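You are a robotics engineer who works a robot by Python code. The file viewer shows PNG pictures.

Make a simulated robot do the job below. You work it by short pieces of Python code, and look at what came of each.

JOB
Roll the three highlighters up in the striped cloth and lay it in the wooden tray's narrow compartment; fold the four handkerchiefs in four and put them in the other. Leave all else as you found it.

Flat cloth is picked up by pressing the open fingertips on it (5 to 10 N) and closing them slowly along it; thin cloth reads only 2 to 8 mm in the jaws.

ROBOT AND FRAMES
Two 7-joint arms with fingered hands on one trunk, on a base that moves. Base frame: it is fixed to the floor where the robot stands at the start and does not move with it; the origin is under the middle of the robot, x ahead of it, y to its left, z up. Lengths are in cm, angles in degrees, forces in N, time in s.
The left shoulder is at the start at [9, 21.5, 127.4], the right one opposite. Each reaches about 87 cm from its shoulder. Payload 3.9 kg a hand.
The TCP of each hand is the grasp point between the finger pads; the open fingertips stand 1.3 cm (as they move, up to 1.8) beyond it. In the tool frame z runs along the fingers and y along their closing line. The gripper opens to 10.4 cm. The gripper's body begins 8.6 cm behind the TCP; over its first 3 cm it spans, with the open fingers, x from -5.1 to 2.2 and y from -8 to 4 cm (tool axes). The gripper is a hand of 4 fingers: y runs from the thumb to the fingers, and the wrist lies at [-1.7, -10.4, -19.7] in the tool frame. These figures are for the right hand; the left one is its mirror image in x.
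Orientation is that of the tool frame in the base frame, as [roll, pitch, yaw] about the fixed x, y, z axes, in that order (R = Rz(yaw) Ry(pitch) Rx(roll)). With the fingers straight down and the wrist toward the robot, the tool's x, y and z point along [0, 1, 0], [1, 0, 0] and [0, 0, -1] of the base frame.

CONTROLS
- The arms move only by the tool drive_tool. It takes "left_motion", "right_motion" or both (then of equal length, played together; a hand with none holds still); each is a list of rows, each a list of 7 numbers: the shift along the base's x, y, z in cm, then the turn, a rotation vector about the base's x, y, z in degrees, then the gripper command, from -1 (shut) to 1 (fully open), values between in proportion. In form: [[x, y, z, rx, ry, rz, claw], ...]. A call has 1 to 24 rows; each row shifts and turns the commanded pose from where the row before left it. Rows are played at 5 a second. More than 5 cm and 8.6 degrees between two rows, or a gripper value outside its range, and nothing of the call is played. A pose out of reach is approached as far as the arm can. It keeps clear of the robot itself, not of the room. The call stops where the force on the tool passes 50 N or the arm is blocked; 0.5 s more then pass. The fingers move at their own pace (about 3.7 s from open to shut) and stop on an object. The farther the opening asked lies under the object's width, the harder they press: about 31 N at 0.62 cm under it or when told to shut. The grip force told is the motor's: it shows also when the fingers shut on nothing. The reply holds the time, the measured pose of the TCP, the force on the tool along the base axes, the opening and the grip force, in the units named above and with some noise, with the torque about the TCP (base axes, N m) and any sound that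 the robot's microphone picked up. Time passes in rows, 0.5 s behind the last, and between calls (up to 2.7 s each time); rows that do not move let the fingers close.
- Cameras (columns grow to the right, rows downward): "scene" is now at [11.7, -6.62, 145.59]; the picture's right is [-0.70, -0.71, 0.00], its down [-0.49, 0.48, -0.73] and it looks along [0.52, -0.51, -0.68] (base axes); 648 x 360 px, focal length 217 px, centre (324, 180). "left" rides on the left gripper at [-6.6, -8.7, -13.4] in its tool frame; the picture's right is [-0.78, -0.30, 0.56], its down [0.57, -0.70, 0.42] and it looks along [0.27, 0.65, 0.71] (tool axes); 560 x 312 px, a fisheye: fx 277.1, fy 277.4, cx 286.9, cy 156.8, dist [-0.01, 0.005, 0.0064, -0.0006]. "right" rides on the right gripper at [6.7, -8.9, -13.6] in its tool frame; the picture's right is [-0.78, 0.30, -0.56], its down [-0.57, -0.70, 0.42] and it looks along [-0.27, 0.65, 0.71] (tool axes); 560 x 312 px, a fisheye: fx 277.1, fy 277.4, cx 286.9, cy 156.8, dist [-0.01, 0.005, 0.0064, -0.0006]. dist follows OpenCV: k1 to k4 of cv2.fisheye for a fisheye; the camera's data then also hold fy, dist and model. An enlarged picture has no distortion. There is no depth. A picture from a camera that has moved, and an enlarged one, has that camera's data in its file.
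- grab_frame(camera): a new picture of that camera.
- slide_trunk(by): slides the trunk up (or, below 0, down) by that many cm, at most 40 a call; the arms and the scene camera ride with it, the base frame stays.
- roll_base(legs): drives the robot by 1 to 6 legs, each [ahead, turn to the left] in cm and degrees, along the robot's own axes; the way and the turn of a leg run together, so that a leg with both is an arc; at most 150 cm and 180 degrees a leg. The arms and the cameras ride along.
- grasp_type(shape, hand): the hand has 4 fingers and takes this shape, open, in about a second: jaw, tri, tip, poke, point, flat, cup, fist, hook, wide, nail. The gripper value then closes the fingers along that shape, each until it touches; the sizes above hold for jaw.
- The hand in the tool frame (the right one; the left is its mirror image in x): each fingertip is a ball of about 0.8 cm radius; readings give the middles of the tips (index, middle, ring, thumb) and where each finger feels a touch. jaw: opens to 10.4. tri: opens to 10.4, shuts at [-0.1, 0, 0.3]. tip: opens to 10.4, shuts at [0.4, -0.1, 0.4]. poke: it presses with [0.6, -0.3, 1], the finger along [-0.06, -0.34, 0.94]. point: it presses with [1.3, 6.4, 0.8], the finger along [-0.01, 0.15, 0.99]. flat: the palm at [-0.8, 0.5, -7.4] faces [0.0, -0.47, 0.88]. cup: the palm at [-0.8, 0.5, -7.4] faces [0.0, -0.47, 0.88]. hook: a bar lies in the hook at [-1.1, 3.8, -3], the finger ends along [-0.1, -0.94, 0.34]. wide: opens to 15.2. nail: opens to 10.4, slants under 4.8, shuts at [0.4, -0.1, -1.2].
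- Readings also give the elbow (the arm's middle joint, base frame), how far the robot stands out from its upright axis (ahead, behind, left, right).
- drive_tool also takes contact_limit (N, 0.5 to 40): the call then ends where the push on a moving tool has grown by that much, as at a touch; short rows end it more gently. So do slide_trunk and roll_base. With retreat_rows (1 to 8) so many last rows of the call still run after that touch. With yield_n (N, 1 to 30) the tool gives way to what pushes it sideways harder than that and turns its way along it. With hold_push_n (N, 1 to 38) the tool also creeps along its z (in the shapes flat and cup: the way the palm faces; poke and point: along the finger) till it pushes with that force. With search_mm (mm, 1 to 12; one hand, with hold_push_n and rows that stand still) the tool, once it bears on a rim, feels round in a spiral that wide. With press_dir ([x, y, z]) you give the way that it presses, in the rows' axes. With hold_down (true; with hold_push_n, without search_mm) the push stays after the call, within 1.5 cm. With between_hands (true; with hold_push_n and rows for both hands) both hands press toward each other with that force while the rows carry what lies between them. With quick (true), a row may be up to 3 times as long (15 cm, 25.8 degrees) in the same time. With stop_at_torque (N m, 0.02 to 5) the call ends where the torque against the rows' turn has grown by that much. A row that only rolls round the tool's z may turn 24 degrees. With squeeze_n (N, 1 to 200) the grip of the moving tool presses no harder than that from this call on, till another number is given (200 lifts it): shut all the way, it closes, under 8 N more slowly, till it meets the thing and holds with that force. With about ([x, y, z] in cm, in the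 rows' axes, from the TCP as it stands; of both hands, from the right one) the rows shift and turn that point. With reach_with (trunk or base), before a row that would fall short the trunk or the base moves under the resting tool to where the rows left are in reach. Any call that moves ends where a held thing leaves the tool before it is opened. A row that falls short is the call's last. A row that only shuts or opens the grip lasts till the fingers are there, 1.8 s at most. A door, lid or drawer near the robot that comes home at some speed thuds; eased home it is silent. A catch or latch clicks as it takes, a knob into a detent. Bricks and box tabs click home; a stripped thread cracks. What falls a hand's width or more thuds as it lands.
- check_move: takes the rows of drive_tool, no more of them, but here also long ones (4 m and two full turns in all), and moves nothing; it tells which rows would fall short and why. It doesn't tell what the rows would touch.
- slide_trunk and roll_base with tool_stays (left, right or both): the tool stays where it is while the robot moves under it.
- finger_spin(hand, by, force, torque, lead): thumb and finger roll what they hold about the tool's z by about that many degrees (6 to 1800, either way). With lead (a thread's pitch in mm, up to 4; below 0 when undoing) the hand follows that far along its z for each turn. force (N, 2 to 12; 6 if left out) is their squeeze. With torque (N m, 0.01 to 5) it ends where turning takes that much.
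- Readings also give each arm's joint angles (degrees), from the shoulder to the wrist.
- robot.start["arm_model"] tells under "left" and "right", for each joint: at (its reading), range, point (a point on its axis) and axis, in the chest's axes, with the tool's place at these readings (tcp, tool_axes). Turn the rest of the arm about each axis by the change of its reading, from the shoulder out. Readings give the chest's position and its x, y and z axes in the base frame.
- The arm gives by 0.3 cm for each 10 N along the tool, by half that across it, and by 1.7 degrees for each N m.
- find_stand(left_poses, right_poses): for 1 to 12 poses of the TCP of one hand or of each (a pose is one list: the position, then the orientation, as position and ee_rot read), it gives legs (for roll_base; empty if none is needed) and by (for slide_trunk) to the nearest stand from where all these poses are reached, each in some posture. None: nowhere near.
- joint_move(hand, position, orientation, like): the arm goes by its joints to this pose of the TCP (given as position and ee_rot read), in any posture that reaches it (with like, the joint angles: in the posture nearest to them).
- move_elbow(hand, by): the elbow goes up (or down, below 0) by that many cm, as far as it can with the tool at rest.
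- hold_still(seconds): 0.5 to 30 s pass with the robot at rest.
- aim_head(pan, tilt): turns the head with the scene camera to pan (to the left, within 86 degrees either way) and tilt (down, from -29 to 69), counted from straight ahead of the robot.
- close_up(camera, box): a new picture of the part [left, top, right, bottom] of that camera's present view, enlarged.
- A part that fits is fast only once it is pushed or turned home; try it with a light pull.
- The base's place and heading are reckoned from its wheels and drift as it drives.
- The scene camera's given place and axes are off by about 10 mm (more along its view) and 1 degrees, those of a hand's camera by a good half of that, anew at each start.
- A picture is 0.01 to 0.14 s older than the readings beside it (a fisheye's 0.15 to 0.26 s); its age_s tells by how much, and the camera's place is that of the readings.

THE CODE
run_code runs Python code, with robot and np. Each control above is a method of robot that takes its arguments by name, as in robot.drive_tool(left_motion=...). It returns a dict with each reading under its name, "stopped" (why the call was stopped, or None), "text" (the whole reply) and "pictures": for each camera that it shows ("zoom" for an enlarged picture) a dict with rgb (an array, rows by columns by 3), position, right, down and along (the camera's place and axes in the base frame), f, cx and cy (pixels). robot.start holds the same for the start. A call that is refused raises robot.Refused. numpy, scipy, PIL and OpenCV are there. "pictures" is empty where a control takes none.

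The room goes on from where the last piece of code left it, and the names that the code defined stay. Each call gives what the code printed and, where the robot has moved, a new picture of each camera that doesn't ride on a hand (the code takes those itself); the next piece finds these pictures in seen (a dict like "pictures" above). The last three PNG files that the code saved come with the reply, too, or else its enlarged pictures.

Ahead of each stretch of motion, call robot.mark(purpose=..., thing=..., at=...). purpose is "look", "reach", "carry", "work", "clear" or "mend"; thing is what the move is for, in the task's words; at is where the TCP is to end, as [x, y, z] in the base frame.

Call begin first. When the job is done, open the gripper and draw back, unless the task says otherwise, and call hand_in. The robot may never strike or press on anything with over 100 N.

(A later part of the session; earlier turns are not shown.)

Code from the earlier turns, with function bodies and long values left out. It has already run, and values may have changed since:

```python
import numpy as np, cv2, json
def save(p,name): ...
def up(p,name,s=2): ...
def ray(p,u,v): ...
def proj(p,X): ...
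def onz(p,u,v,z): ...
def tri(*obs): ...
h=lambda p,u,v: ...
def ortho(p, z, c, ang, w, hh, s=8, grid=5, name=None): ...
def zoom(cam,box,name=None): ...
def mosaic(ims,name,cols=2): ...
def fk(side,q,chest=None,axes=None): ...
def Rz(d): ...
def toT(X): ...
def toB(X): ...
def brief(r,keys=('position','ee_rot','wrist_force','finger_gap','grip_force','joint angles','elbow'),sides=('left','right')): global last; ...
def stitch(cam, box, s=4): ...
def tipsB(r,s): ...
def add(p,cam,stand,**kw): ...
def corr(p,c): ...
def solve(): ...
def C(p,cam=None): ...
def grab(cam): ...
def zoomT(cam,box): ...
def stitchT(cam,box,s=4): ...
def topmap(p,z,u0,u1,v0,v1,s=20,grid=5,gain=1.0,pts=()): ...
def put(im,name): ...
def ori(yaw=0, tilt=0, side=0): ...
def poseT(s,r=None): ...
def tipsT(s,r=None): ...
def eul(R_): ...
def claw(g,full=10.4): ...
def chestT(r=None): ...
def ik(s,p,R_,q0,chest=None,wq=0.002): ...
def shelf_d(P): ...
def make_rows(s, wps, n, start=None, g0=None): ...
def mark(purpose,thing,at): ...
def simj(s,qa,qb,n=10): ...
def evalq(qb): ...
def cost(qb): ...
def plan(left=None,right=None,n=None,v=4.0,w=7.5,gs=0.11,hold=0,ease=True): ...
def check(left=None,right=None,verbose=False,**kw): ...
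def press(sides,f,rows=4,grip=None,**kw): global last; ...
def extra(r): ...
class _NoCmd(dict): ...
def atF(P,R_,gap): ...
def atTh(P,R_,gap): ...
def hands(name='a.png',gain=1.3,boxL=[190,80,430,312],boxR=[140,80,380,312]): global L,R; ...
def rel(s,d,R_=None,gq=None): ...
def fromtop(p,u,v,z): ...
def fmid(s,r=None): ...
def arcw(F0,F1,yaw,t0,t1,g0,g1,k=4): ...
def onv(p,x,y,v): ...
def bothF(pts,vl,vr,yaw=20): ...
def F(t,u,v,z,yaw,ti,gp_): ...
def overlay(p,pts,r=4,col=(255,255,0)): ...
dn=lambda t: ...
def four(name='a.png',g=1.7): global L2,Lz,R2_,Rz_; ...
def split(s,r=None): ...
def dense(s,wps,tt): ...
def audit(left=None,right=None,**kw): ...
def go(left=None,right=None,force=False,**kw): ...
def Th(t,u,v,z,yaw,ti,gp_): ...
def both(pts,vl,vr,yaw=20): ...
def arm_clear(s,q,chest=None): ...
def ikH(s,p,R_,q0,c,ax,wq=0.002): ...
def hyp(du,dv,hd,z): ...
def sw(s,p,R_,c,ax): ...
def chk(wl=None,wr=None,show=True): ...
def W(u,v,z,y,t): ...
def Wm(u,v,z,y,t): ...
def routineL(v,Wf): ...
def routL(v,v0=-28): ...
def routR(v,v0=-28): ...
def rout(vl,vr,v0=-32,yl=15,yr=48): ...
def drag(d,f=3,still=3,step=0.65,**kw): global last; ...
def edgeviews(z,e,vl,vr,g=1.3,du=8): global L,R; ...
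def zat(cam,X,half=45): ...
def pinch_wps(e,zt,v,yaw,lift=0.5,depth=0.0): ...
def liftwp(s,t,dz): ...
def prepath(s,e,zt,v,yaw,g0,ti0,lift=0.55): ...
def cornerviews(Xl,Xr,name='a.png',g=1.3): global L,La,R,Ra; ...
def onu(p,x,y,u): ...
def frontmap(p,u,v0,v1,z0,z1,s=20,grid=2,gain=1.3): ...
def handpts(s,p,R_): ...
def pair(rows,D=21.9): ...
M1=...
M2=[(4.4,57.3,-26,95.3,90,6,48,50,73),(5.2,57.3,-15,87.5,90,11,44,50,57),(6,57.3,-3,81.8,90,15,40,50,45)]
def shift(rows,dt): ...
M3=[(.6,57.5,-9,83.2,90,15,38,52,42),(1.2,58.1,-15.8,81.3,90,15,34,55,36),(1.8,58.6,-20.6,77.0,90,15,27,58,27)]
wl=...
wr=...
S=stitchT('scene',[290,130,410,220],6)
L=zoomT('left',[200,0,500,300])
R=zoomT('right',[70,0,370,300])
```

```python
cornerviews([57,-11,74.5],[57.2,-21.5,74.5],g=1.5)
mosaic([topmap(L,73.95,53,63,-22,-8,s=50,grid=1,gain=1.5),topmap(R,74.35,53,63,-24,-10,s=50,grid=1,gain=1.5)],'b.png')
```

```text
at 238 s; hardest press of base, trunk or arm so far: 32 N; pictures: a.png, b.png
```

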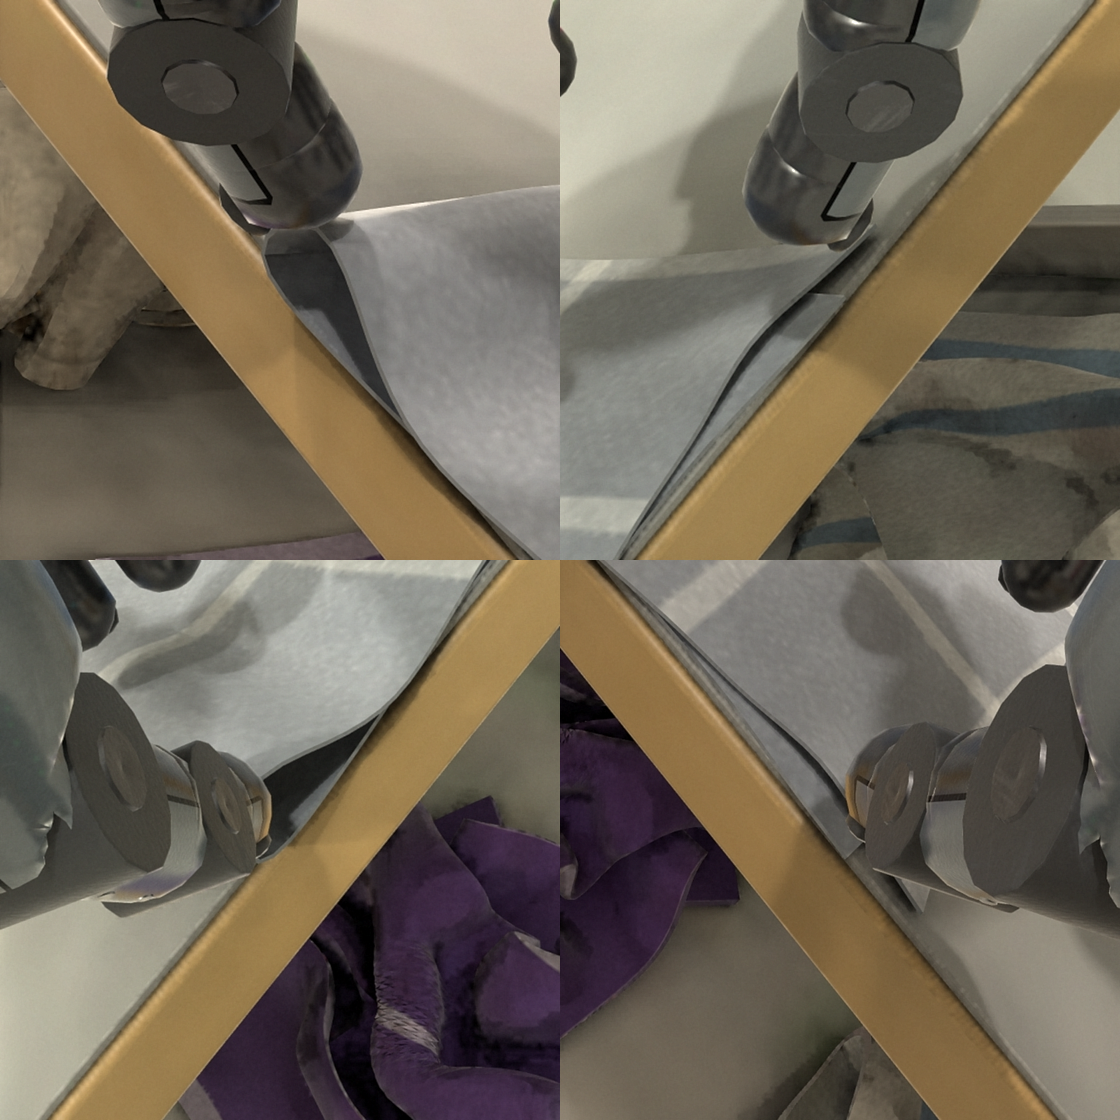

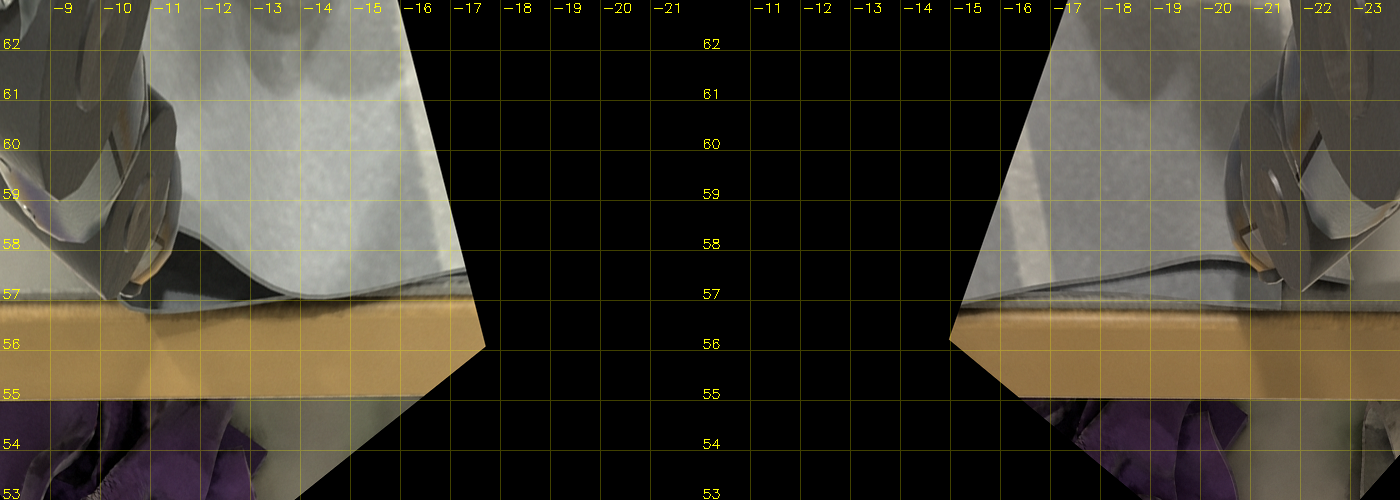

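```python
TL,TR,ETL,ETR=73.95,74.35,57.0,56.85
mark('reach','gray handkerchief near end',atF([60.2,-12.8,75.2],ori(-28,25),4.2))
r=go(left=[F(1,60.2,-12.8,TL+1.45,-28,25,4.2)],right=[F(1,60.2,-18.9,TR+1.45,28,25,4.2)],n=3,quiet=True)
mark('work','gray handkerchief: draw the near end over the table edge',poseT('left')[0]+[-2,0,-.4])
r=drag({'left':[-1.9,0],'right':[-2.1,0]},still=3)
cornerviews([56,-11,74.5],[56,-21.5,74.5],g=1.5)
mosaic([topmap(L,73.95,53,63,-22,-8,s=50,grid=1,gain=1.5),topmap(R,74.35,53,63,-24,-10,s=50,grid=1,gain=1.5)],'b.png')
```

```text
>> ["left joints allow a turn about the tool's z of: [320.0, -100.0]", "right joints allow a turn about the tool's z of: [30.0, -300.0]", 'hardest press of base, trunk or arm so far: 32 N', 'stops so far: 1']
t 241.1 stopped: None | base [-0.15, -10.3, -22.0] chest [-0.14, -10.53, 111.66]
  left T [ 55.76 -11.46  74.34] F [ 1.64 -0.31  5.  ] gap 4.33 grip 0.1 rot [154.8, 0.2, 39.9] elbowT [32.18 29.51 99.91] q [49.7, 49.0, -93.2, 108.8, -25.2, -46.3, 103.2]
  right T [ 55.64 -20.15  74.28] F [1.63 0.23 3.3 ] gap 4.25 grip 0.0 rot [154.8, 0.4, 95.9] elbowT [  8.65 -43.31  84.9 ] q [-9.1, 25.6, -29.2, 118.8, 7.9, -35.9, 10.7]
  >> ['hardest press of base, trunk or arm so far: 32 N', 'stops so far: 1']
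  tips left [[57.67, -13.52, 75.15], [58.88, -11.83, 75.3], [59.57, -9.91, 75.5], [53.47, -10.18, 72.81]]
  tips right [[57.71, -18.04, 75.16], [58.79, -19.73, 75.2], [59.4, -21.77, 75.53], [53.31, -21.43, 72.73]]
at 241 s; hardest press of base, trunk or arm so far: 32 N; pictures: scene, a.png, b.png
```

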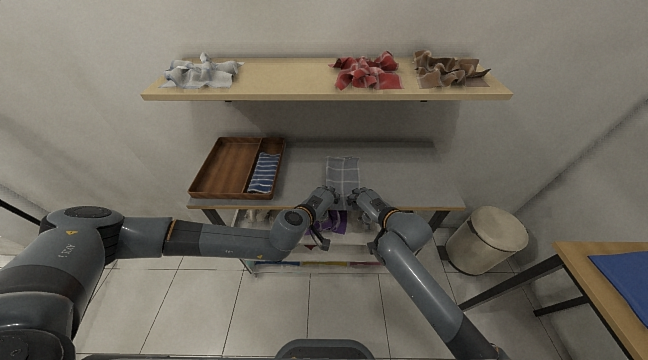

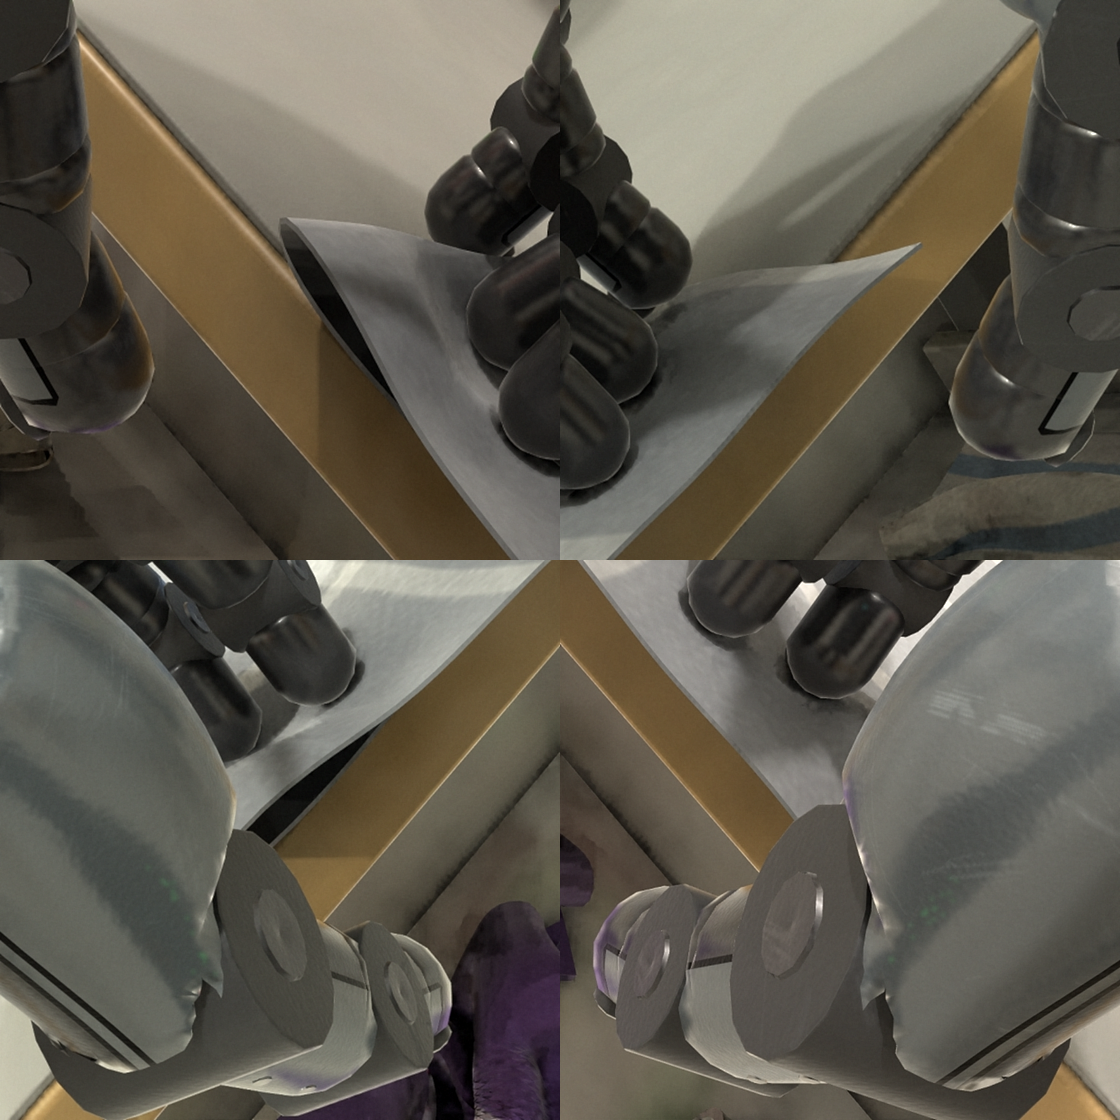

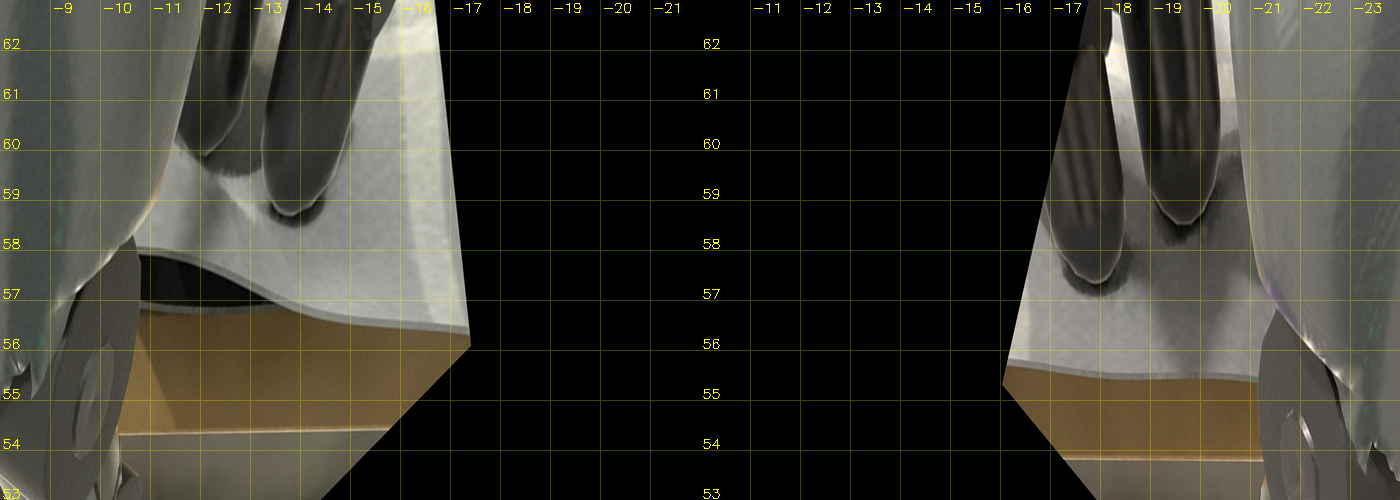

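```python
S0=S
S=stitchT('scene',[310,140,380,215],6)
mosaic([topmap(x,74.5,53,86,-28,-6,s=26,grid=2,gain=1.6) for x in (S0,S)],'a.png')
Ra=zat('right',[56.5,-11.5,74.5],28); La=zat('left',[56.5,-20.5,74.5],28)
mosaic([np.clip(x['rgb']*1.8,0,255).astype(np.uint8) for x in (Ra,La)],'b.png')
```

```text
at 241 s; hardest press of base, trunk or arm so far: 32 N; pictures: a.png, b.png
```

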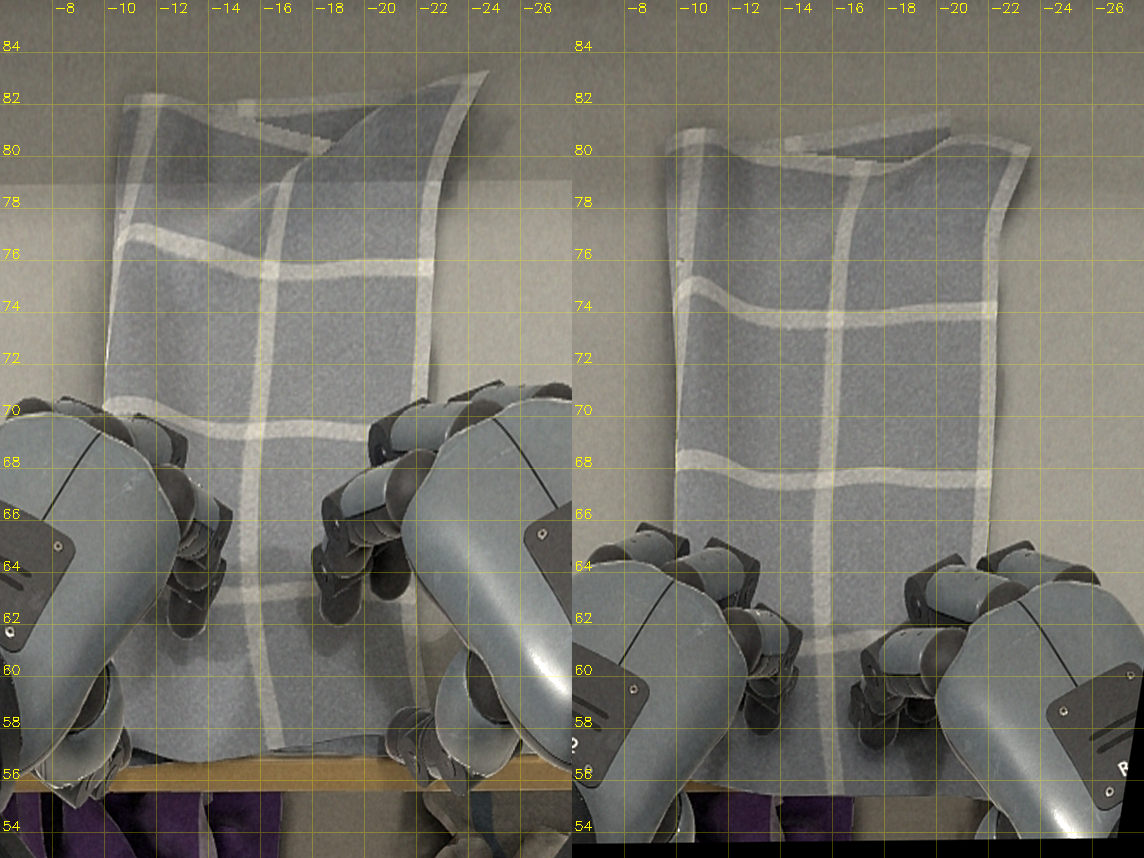

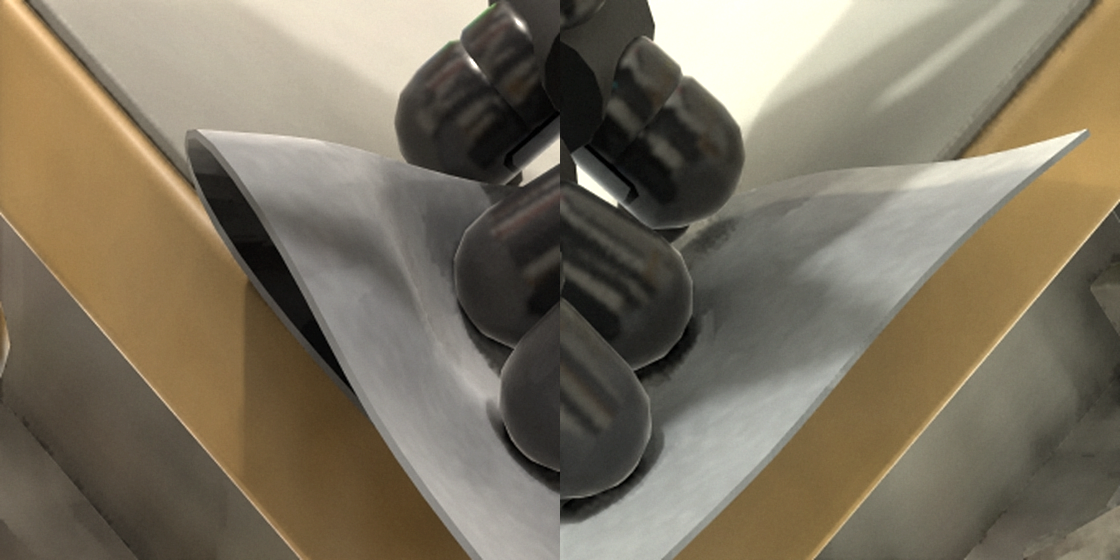

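```python
TL,TR,ETL,ETR=74.2,74.25,56.75,56.95
wl=prepath('left',ETL,TL+.2,-11.4,-28,4.2,25); wr=prepath('right',ETR,TR+.2,-20.3,28,4.2,25)
mark('reach','gray handkerchief near end',wl[-1][1])
r=go(left=wl,right=wr,gs=0.1)
print(tipsT('left'),tipsT('right'))
Ra=zat('right',[56.5,-11.5,74.5],34); La=zat('left',[56.5,-20.5,74.5],34); L=zat('left',[56.5,-13,74.5],45); R=zat('right',[56.5,-19,74.5],45)
mosaic([np.clip(x['rgb']*1.6,0,255).astype(np.uint8) for x in (Ra,La,L,R)],'a.png')
```

```text
left rows 5 / 5 err [ 0.05  0.05 -0.17] rot err [ 0.45 -0.01  0.21]
right rows 5 / 5 err [-0.15 -0.06 -0.26] rot err [0.12 0.41 0.31]
t 242.9 stopped: None | base [-0.16, -10.29, -22.0] chest [-0.1, -10.56, 111.67]
  left T [ 56.3  -11.91  74.33] F [-0.48 -0.41  0.  ] gap 2.59 grip 0.0 rot [134.2, -0.4, 40.2] elbowT [29.15 29.04 95.49] q [39.2, 45.2, -88.7, 96.8, -63.9, -48.8, 126.5]
  right T [ 56.31 -19.8   74.29] F [ 0.5   0.09 -0.2 ] gap 2.48 grip 0.1 rot [134.3, -0.3, 96.3] elbowT [  5.34 -41.75  84.79] q [-15.2, 22.5, -28.2, 111.1, 8.0, -4.2, 4.8]
  >> ["left joints allow a turn about the tool's z of: [140.0, -130.0]", "right joints allow a turn about the tool's z of: [20.0, -240.0]", 'hardest press of base, trunk or arm so far: 32 N', 'stops so far: 1']
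[[ 57.2  -13.26  75.42]
 [ 58.32 -11.71  75.6 ]
 [ 58.82  -9.84  75.68]
 [ 55.29 -11.37  72.91]] [[ 57.28 -18.35  75.37]
 [ 58.3  -19.97  75.49]
 [ 59.03 -21.75  75.73]
 [ 55.39 -20.27  72.94]]
at 243 s; hardest press of base, trunk or arm so far: 32 N; pictures: scene, a.png
```

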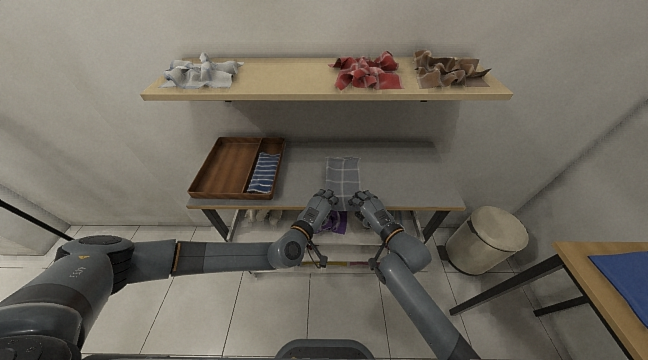

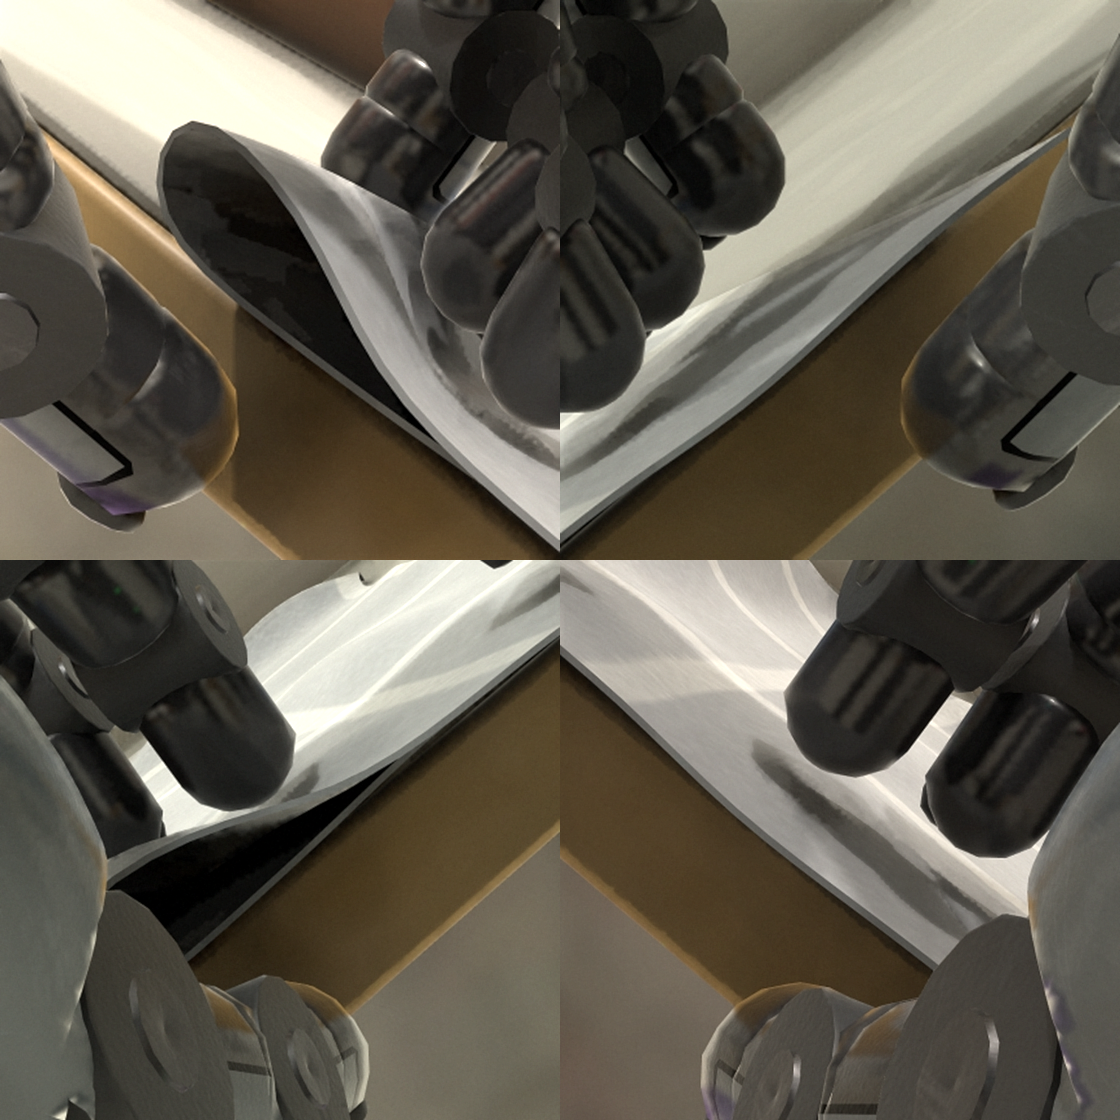

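```python
f0=fmid('right')
wr=[F(.4,58.0,-19.2,TR+1.7,28,34,4.6),F(1,58.3,-19.2,TR+1.4,28,17,7.4)]
mark('mend','gray handkerchief: uncover the lower layer',wr[-1][1])
r=go(right=wr,gs=0.12,quiet=True)
r=drag({'right':[4.6,0]},still=2,step=0.8)
R=zat('right',[58.5,-19,74.5],60); La=zat('left',[57.5,-20,74.5],45)
mosaic([np.clip(x['rgb']*1.5,0,255).astype(np.uint8) for x in (La,R)],'a.png')
put(topmap(R,74.35,53,65,-24,-12,s=50,grid=1,gain=1.5),'b.png')
```

```text
>> ["right joints allow a turn about the tool's z of: [50.0, -290.0]", 'hardest press of base, trunk or arm so far: 32 N', 'stops so far: 1']
t 247.5 stopped: None | base [-0.16, -10.29, -22.0] chest [-0.17, -10.53, 111.67]
  right T [ 58.99 -21.25  74.25] F [-1.36 -0.12  4.  ] gap 7.33 grip 0.1 rot [162.8, 0.4, 96.0] elbowT [ 14.3  -44.49  85.6 ] q [1.6, 28.2, -28.9, 114.2, 15.4, -46.6, 12.0]
  >> ['hardest press of base, trunk or arm so far: 32 N', 'stops so far: 1']
  tips right [[62.4, -18.23, 75.16], [63.42, -20.14, 75.14], [64.31, -22.12, 75.57], [55.2, -23.25, 72.67]]
at 247 s; hardest press of base, trunk or arm so far: 32 N; pictures: scene, a.png, b.png
```

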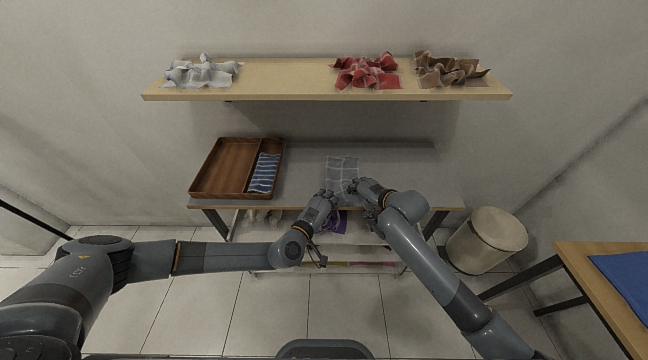

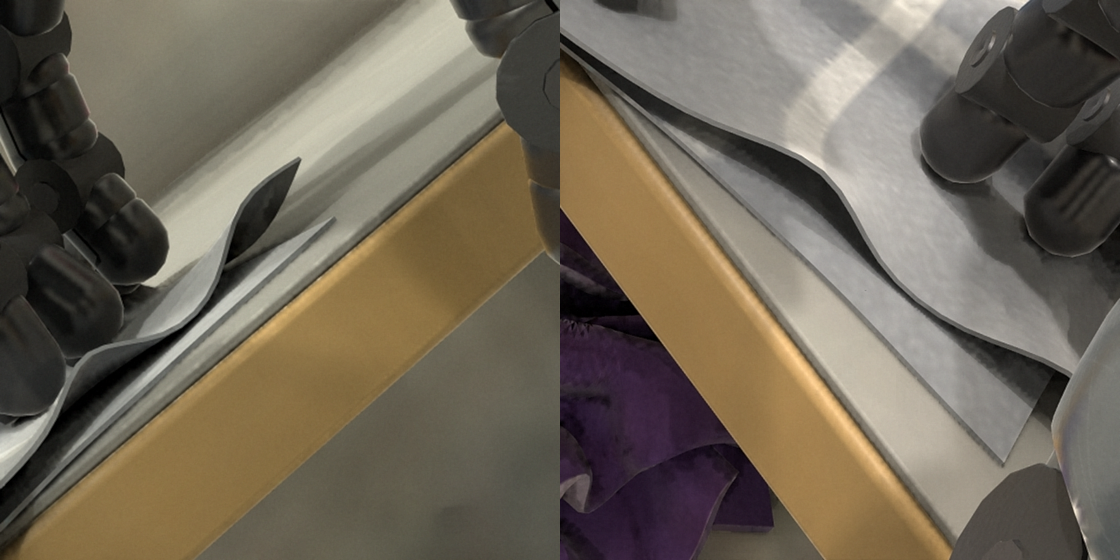

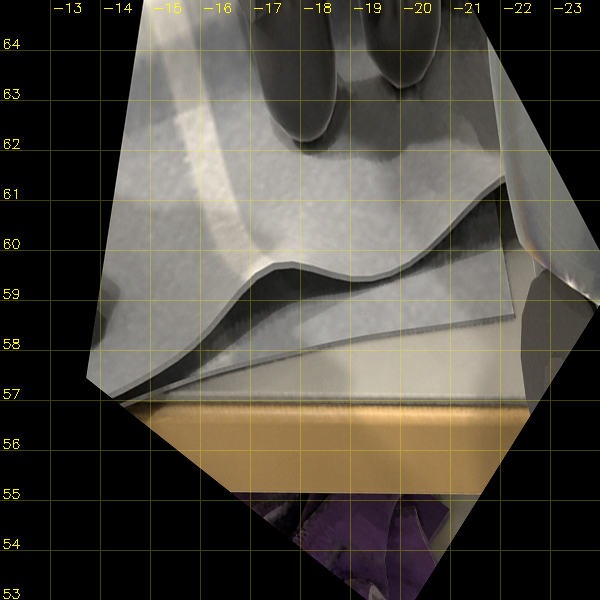

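```python
mark('mend','gray handkerchief: draw both layers over the edge',poseT('right')[0]+[-5,0,0])
r=drag({'right':[-5.0,0]},still=0,step=0.7)
R=zat('right',[56.5,-19,74.5],50); La=zat('left',[56,-20,74.5],40)
mosaic([np.clip(x['rgb']*1.5,0,255).astype(np.uint8) for x in (La,R)],'a.png')
put(topmap(R,74.35,53,65,-24,-12,s=50,grid=1,gain=1.5),'b.png')
```

```text
t 249.7 stopped: None | base [-0.16, -10.29, -22.0] chest [-0.13, -10.54, 111.67]
  right T [ 54.07 -21.26  74.22] F [2.08 0.19 3.7 ] gap 7.33 grip 0.0 rot [162.8, 0.3, 96.0] elbowT [  9.69 -45.08  85.72] q [-7.1, 29.4, -29.6, 122.3, 11.0, -46.5, 12.9]
  >> ['hardest press of base, trunk or arm so far: 32 N', 'stops so far: 1']
  tips right [[57.34, -18.26, 75.15], [58.51, -20.14, 75.11], [59.39, -22.12, 75.53], [50.28, -23.25, 72.64]]
at 250 s; hardest press of base, trunk or arm so far: 32 N; pictures: scene, a.png, b.png
```

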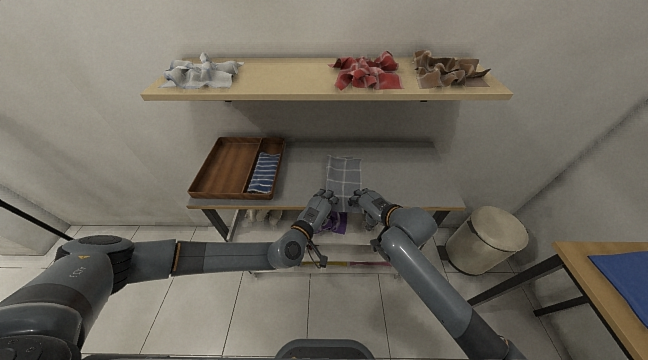

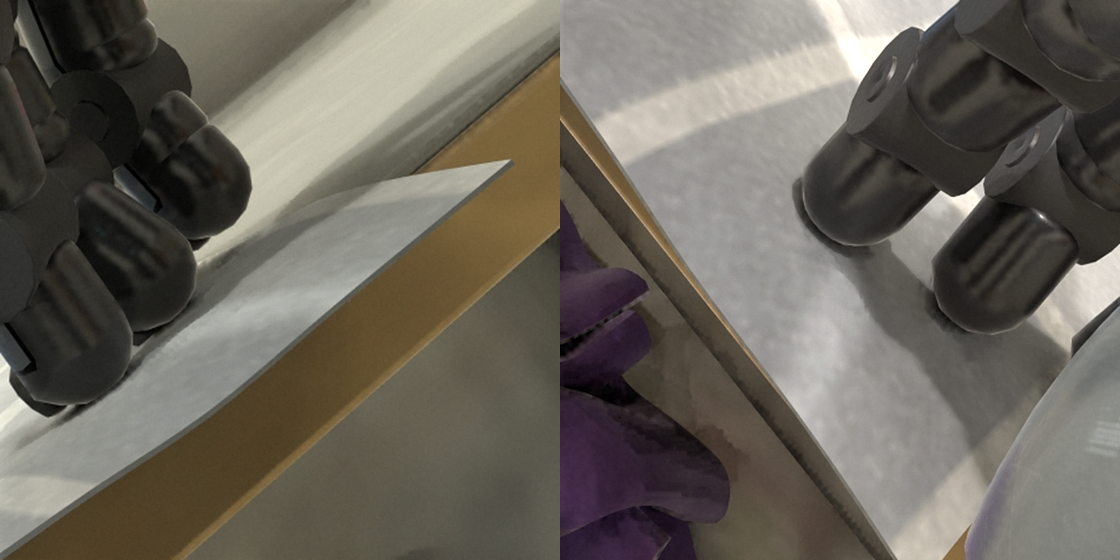

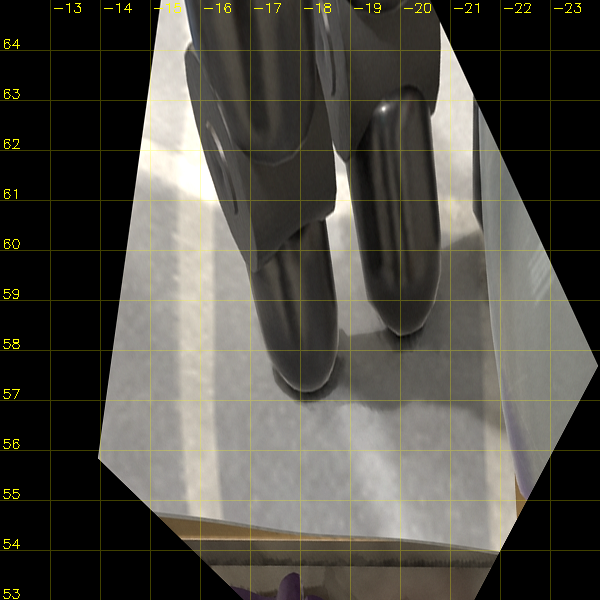

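```python
def deep(e,zt,v,yaw,t0=0):
    return [Th(t0+.8,e-1.1,v,zt-1.7,yaw,46,2.6),Th(t0+2,e-1.05,v,zt-0.4,yaw,44,1.5),Th(t0+2.6,e-0.9,v,zt+0.35,yaw,43,0.8),Th(t0+3.2,e-0.7,v,zt+0.75,yaw,42,0)]
wr=prepath('right',ETR,TR+.2,-20.5,28,7.4,17)
mark('reach','gray handkerchief near end',wr[-1][1])
r=go(right=wr,gs=0.11,quiet=True)
cornerviews([56,-11,74.5],[56,-21,74.5],name='b.png',g=1.5)
r=go(left=deep(ETL,TL,-11.4,-28),right=deep(ETR,TR,-20.5,28),n=10,hold=2,squeeze_n=15)
print(tipsT('left'),tipsT('right'))
cornerviews(poseT('left')[0],poseT('right')[0],g=1.5)
```

```text
>> ["right joints allow a turn about the tool's z of: [20.0, -240.0]", 'hardest press of base, trunk or arm so far: 32 N', 'stops so far: 1']
left rows 12 / 12 err [-0.08 -0.03 -0.01] rot err [-0.13  0.18  0.01]
right rows 12 / 12 err [0.05 0.09 0.04] rot err [ 0.27 -0.08  0.01]
t 255.1 stopped: None | base [-0.16, -10.3, -22.0] chest [-0.12, -10.55, 111.67]
  left T [ 56.36 -11.64  75.72] F [-1.36 -0.12 -0.4 ] gap 0.93 grip 5.1 rot [138.1, 0.2, 40.0] elbowT [29.22 29.92 96.49] q [40.2, 47.7, -87.6, 101.8, -55.6, -46.5, 120.1]
  right T [ 56.69 -20.2   75.82] F [0.5  0.09 0.6 ] gap 0.0 grip 14.8 rot [137.8, -0.2, 96.0] elbowT [  5.92 -42.44  84.91] q [-14.0, 23.8, -27.5, 114.8, 7.5, -11.9, 7.2]
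  >> ['left_mean force: [-1.38, 0.38, -0.26]', 'left_touch: [-, -, -, [0.49, -1.0, 1.03]]', 'right_mean force: [0.7, -0.1, -0.01]', "left joints allow a turn about the tool's z of: [140.0, -130.0]", "right joints allow a turn about the tool's z of: [20.0, -250.0]", 'hardest press of base, trunk or arm so far: 32 N', 'stops so far: 1']
[[ 56.78 -12.66  76.02]
 [ 57.75 -11.09  76.22]
 [ 58.28  -9.27  76.18]
 [ 55.83 -11.41  75.01]] [[ 56.91 -19.33  75.87]
 [ 57.72 -20.86  75.7 ]
 [ 58.2  -22.61  75.84]
 [ 56.24 -20.47  74.89]]
at 255 s; hardest press of base, trunk or arm so far: 32 N; pictures: scene, b.png, a.png
```

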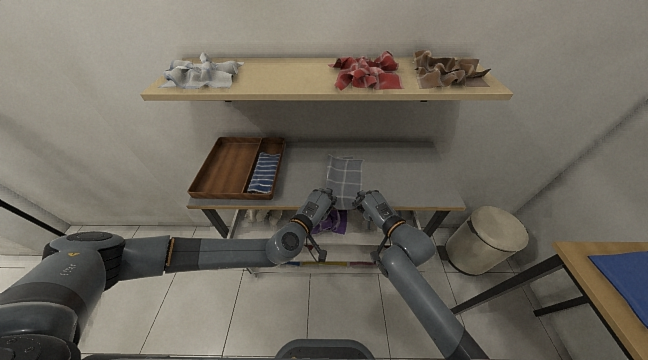

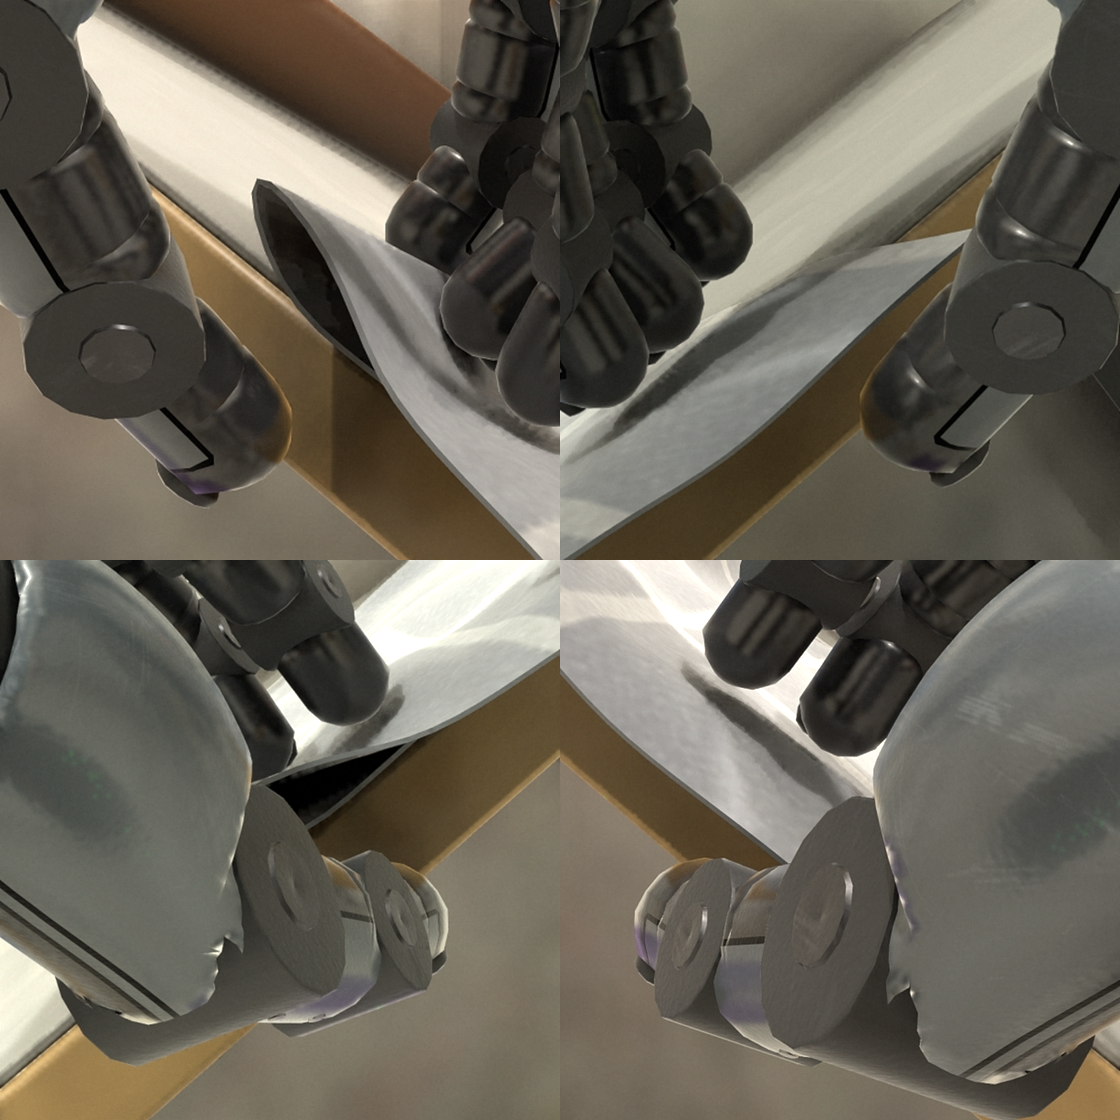

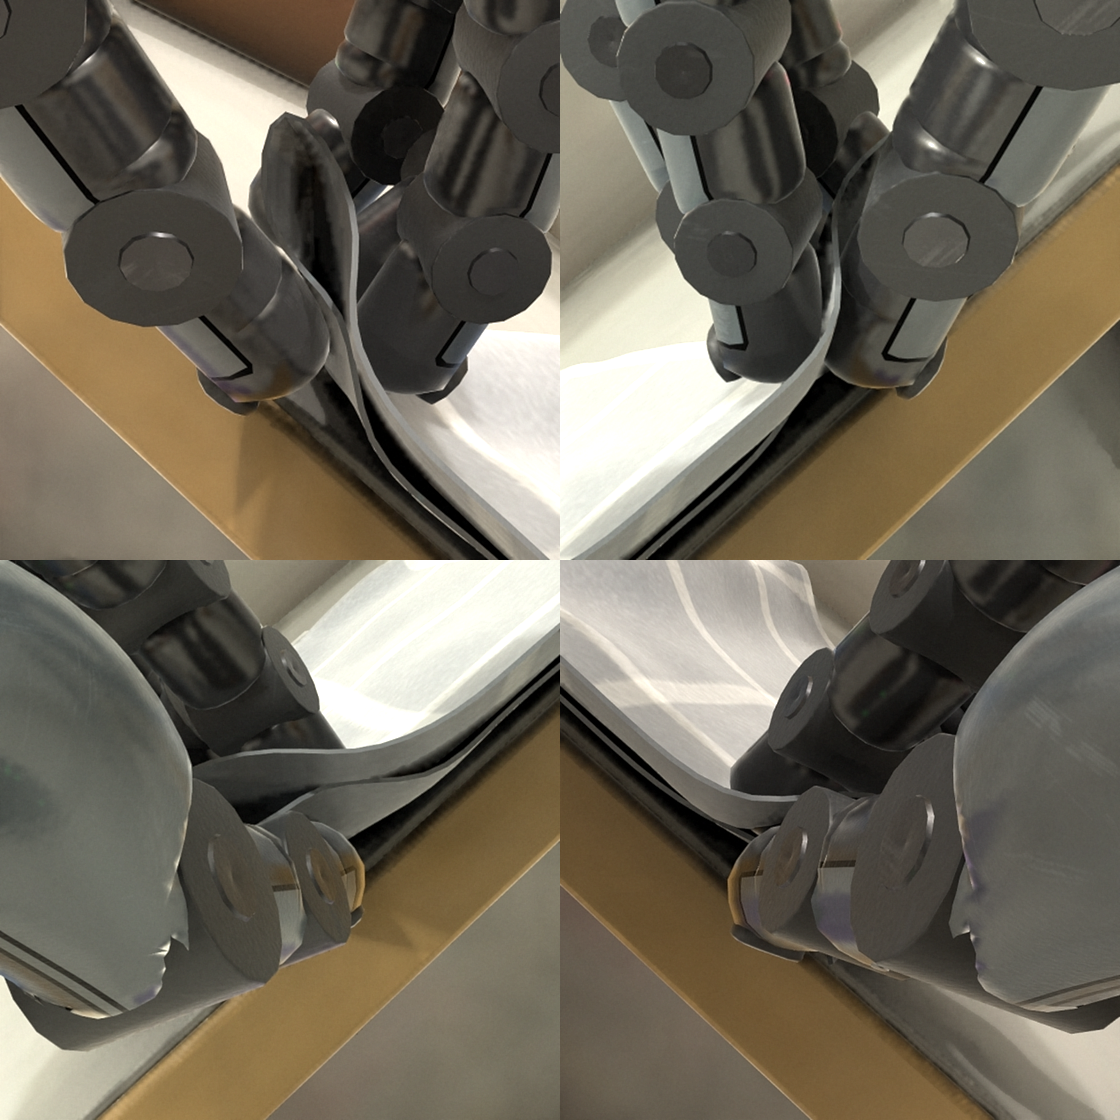

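```python
pl,pr=poseT('left')[0],poseT('right')[0]
mark('work','gray handkerchief: lift the near end for the second fold',pl+[-1,0,5])
r=go(left=[(0.3,pl+[0,0,0.3],None,None),(1,pl+[-0.8,0,5],None,None)],right=[(0.3,pr+[0,0,0.3],None,None),(1,pr+[-0.8,0,5],None,None)],n=5)
cornerviews(poseT('left')[0]-[0,0,1.5],poseT('right')[0]-[0,0,1.5],g=1.5)
L=grab('left'); R=grab('right')
mosaic([cv2.resize(np.clip(x['rgb']*1.4,0,255).astype(np.uint8),None,fx=1.6,fy=1.6) for x in (L,R)],'b.png')
```

```text
left rows 5 / 5 err [ 0.09 -0.02  0.04] rot err [ 0.09 -0.05  0.1 ]
right rows 5 / 5 err [-0.02 -0.04 -0.02] rot err [-0.14  0.04  0.  ]
t 256.8 stopped: None | base [-0.16, -10.29, -22.0] chest [-0.1, -10.57, 111.61]
  left T [ 55.64 -11.66  80.76] F [-0.14 -1.78  0.  ] gap 0.89 grip 6.5 rot [138.1, 0.1, 40.1] elbowT [29.49 31.34 98.6 ] q [42.6, 52.1, -86.6, 111.9, -47.9, -49.0, 112.7]
  right T [ 55.86 -20.24  80.8 ] F [ 0.63  1.12 -0.1 ] gap 0.0 grip 10.3 rot [137.9, -0.1, 96.0] elbowT [  5.53 -43.25  85.31] q [-14.9, 25.6, -26.3, 123.9, 6.8, -19.4, 9.5]
  >> ["left joints allow a turn about the tool's z of: [50.0, -130.0]", "right joints allow a turn about the tool's z of: [20.0, -240.0]", 'hardest press of base, trunk or arm so far: 32 N', 'stops so far: 1']
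at 257 s; hardest press of base, trunk or arm so far: 32 N; pictures: scene, a.png, b.png
```

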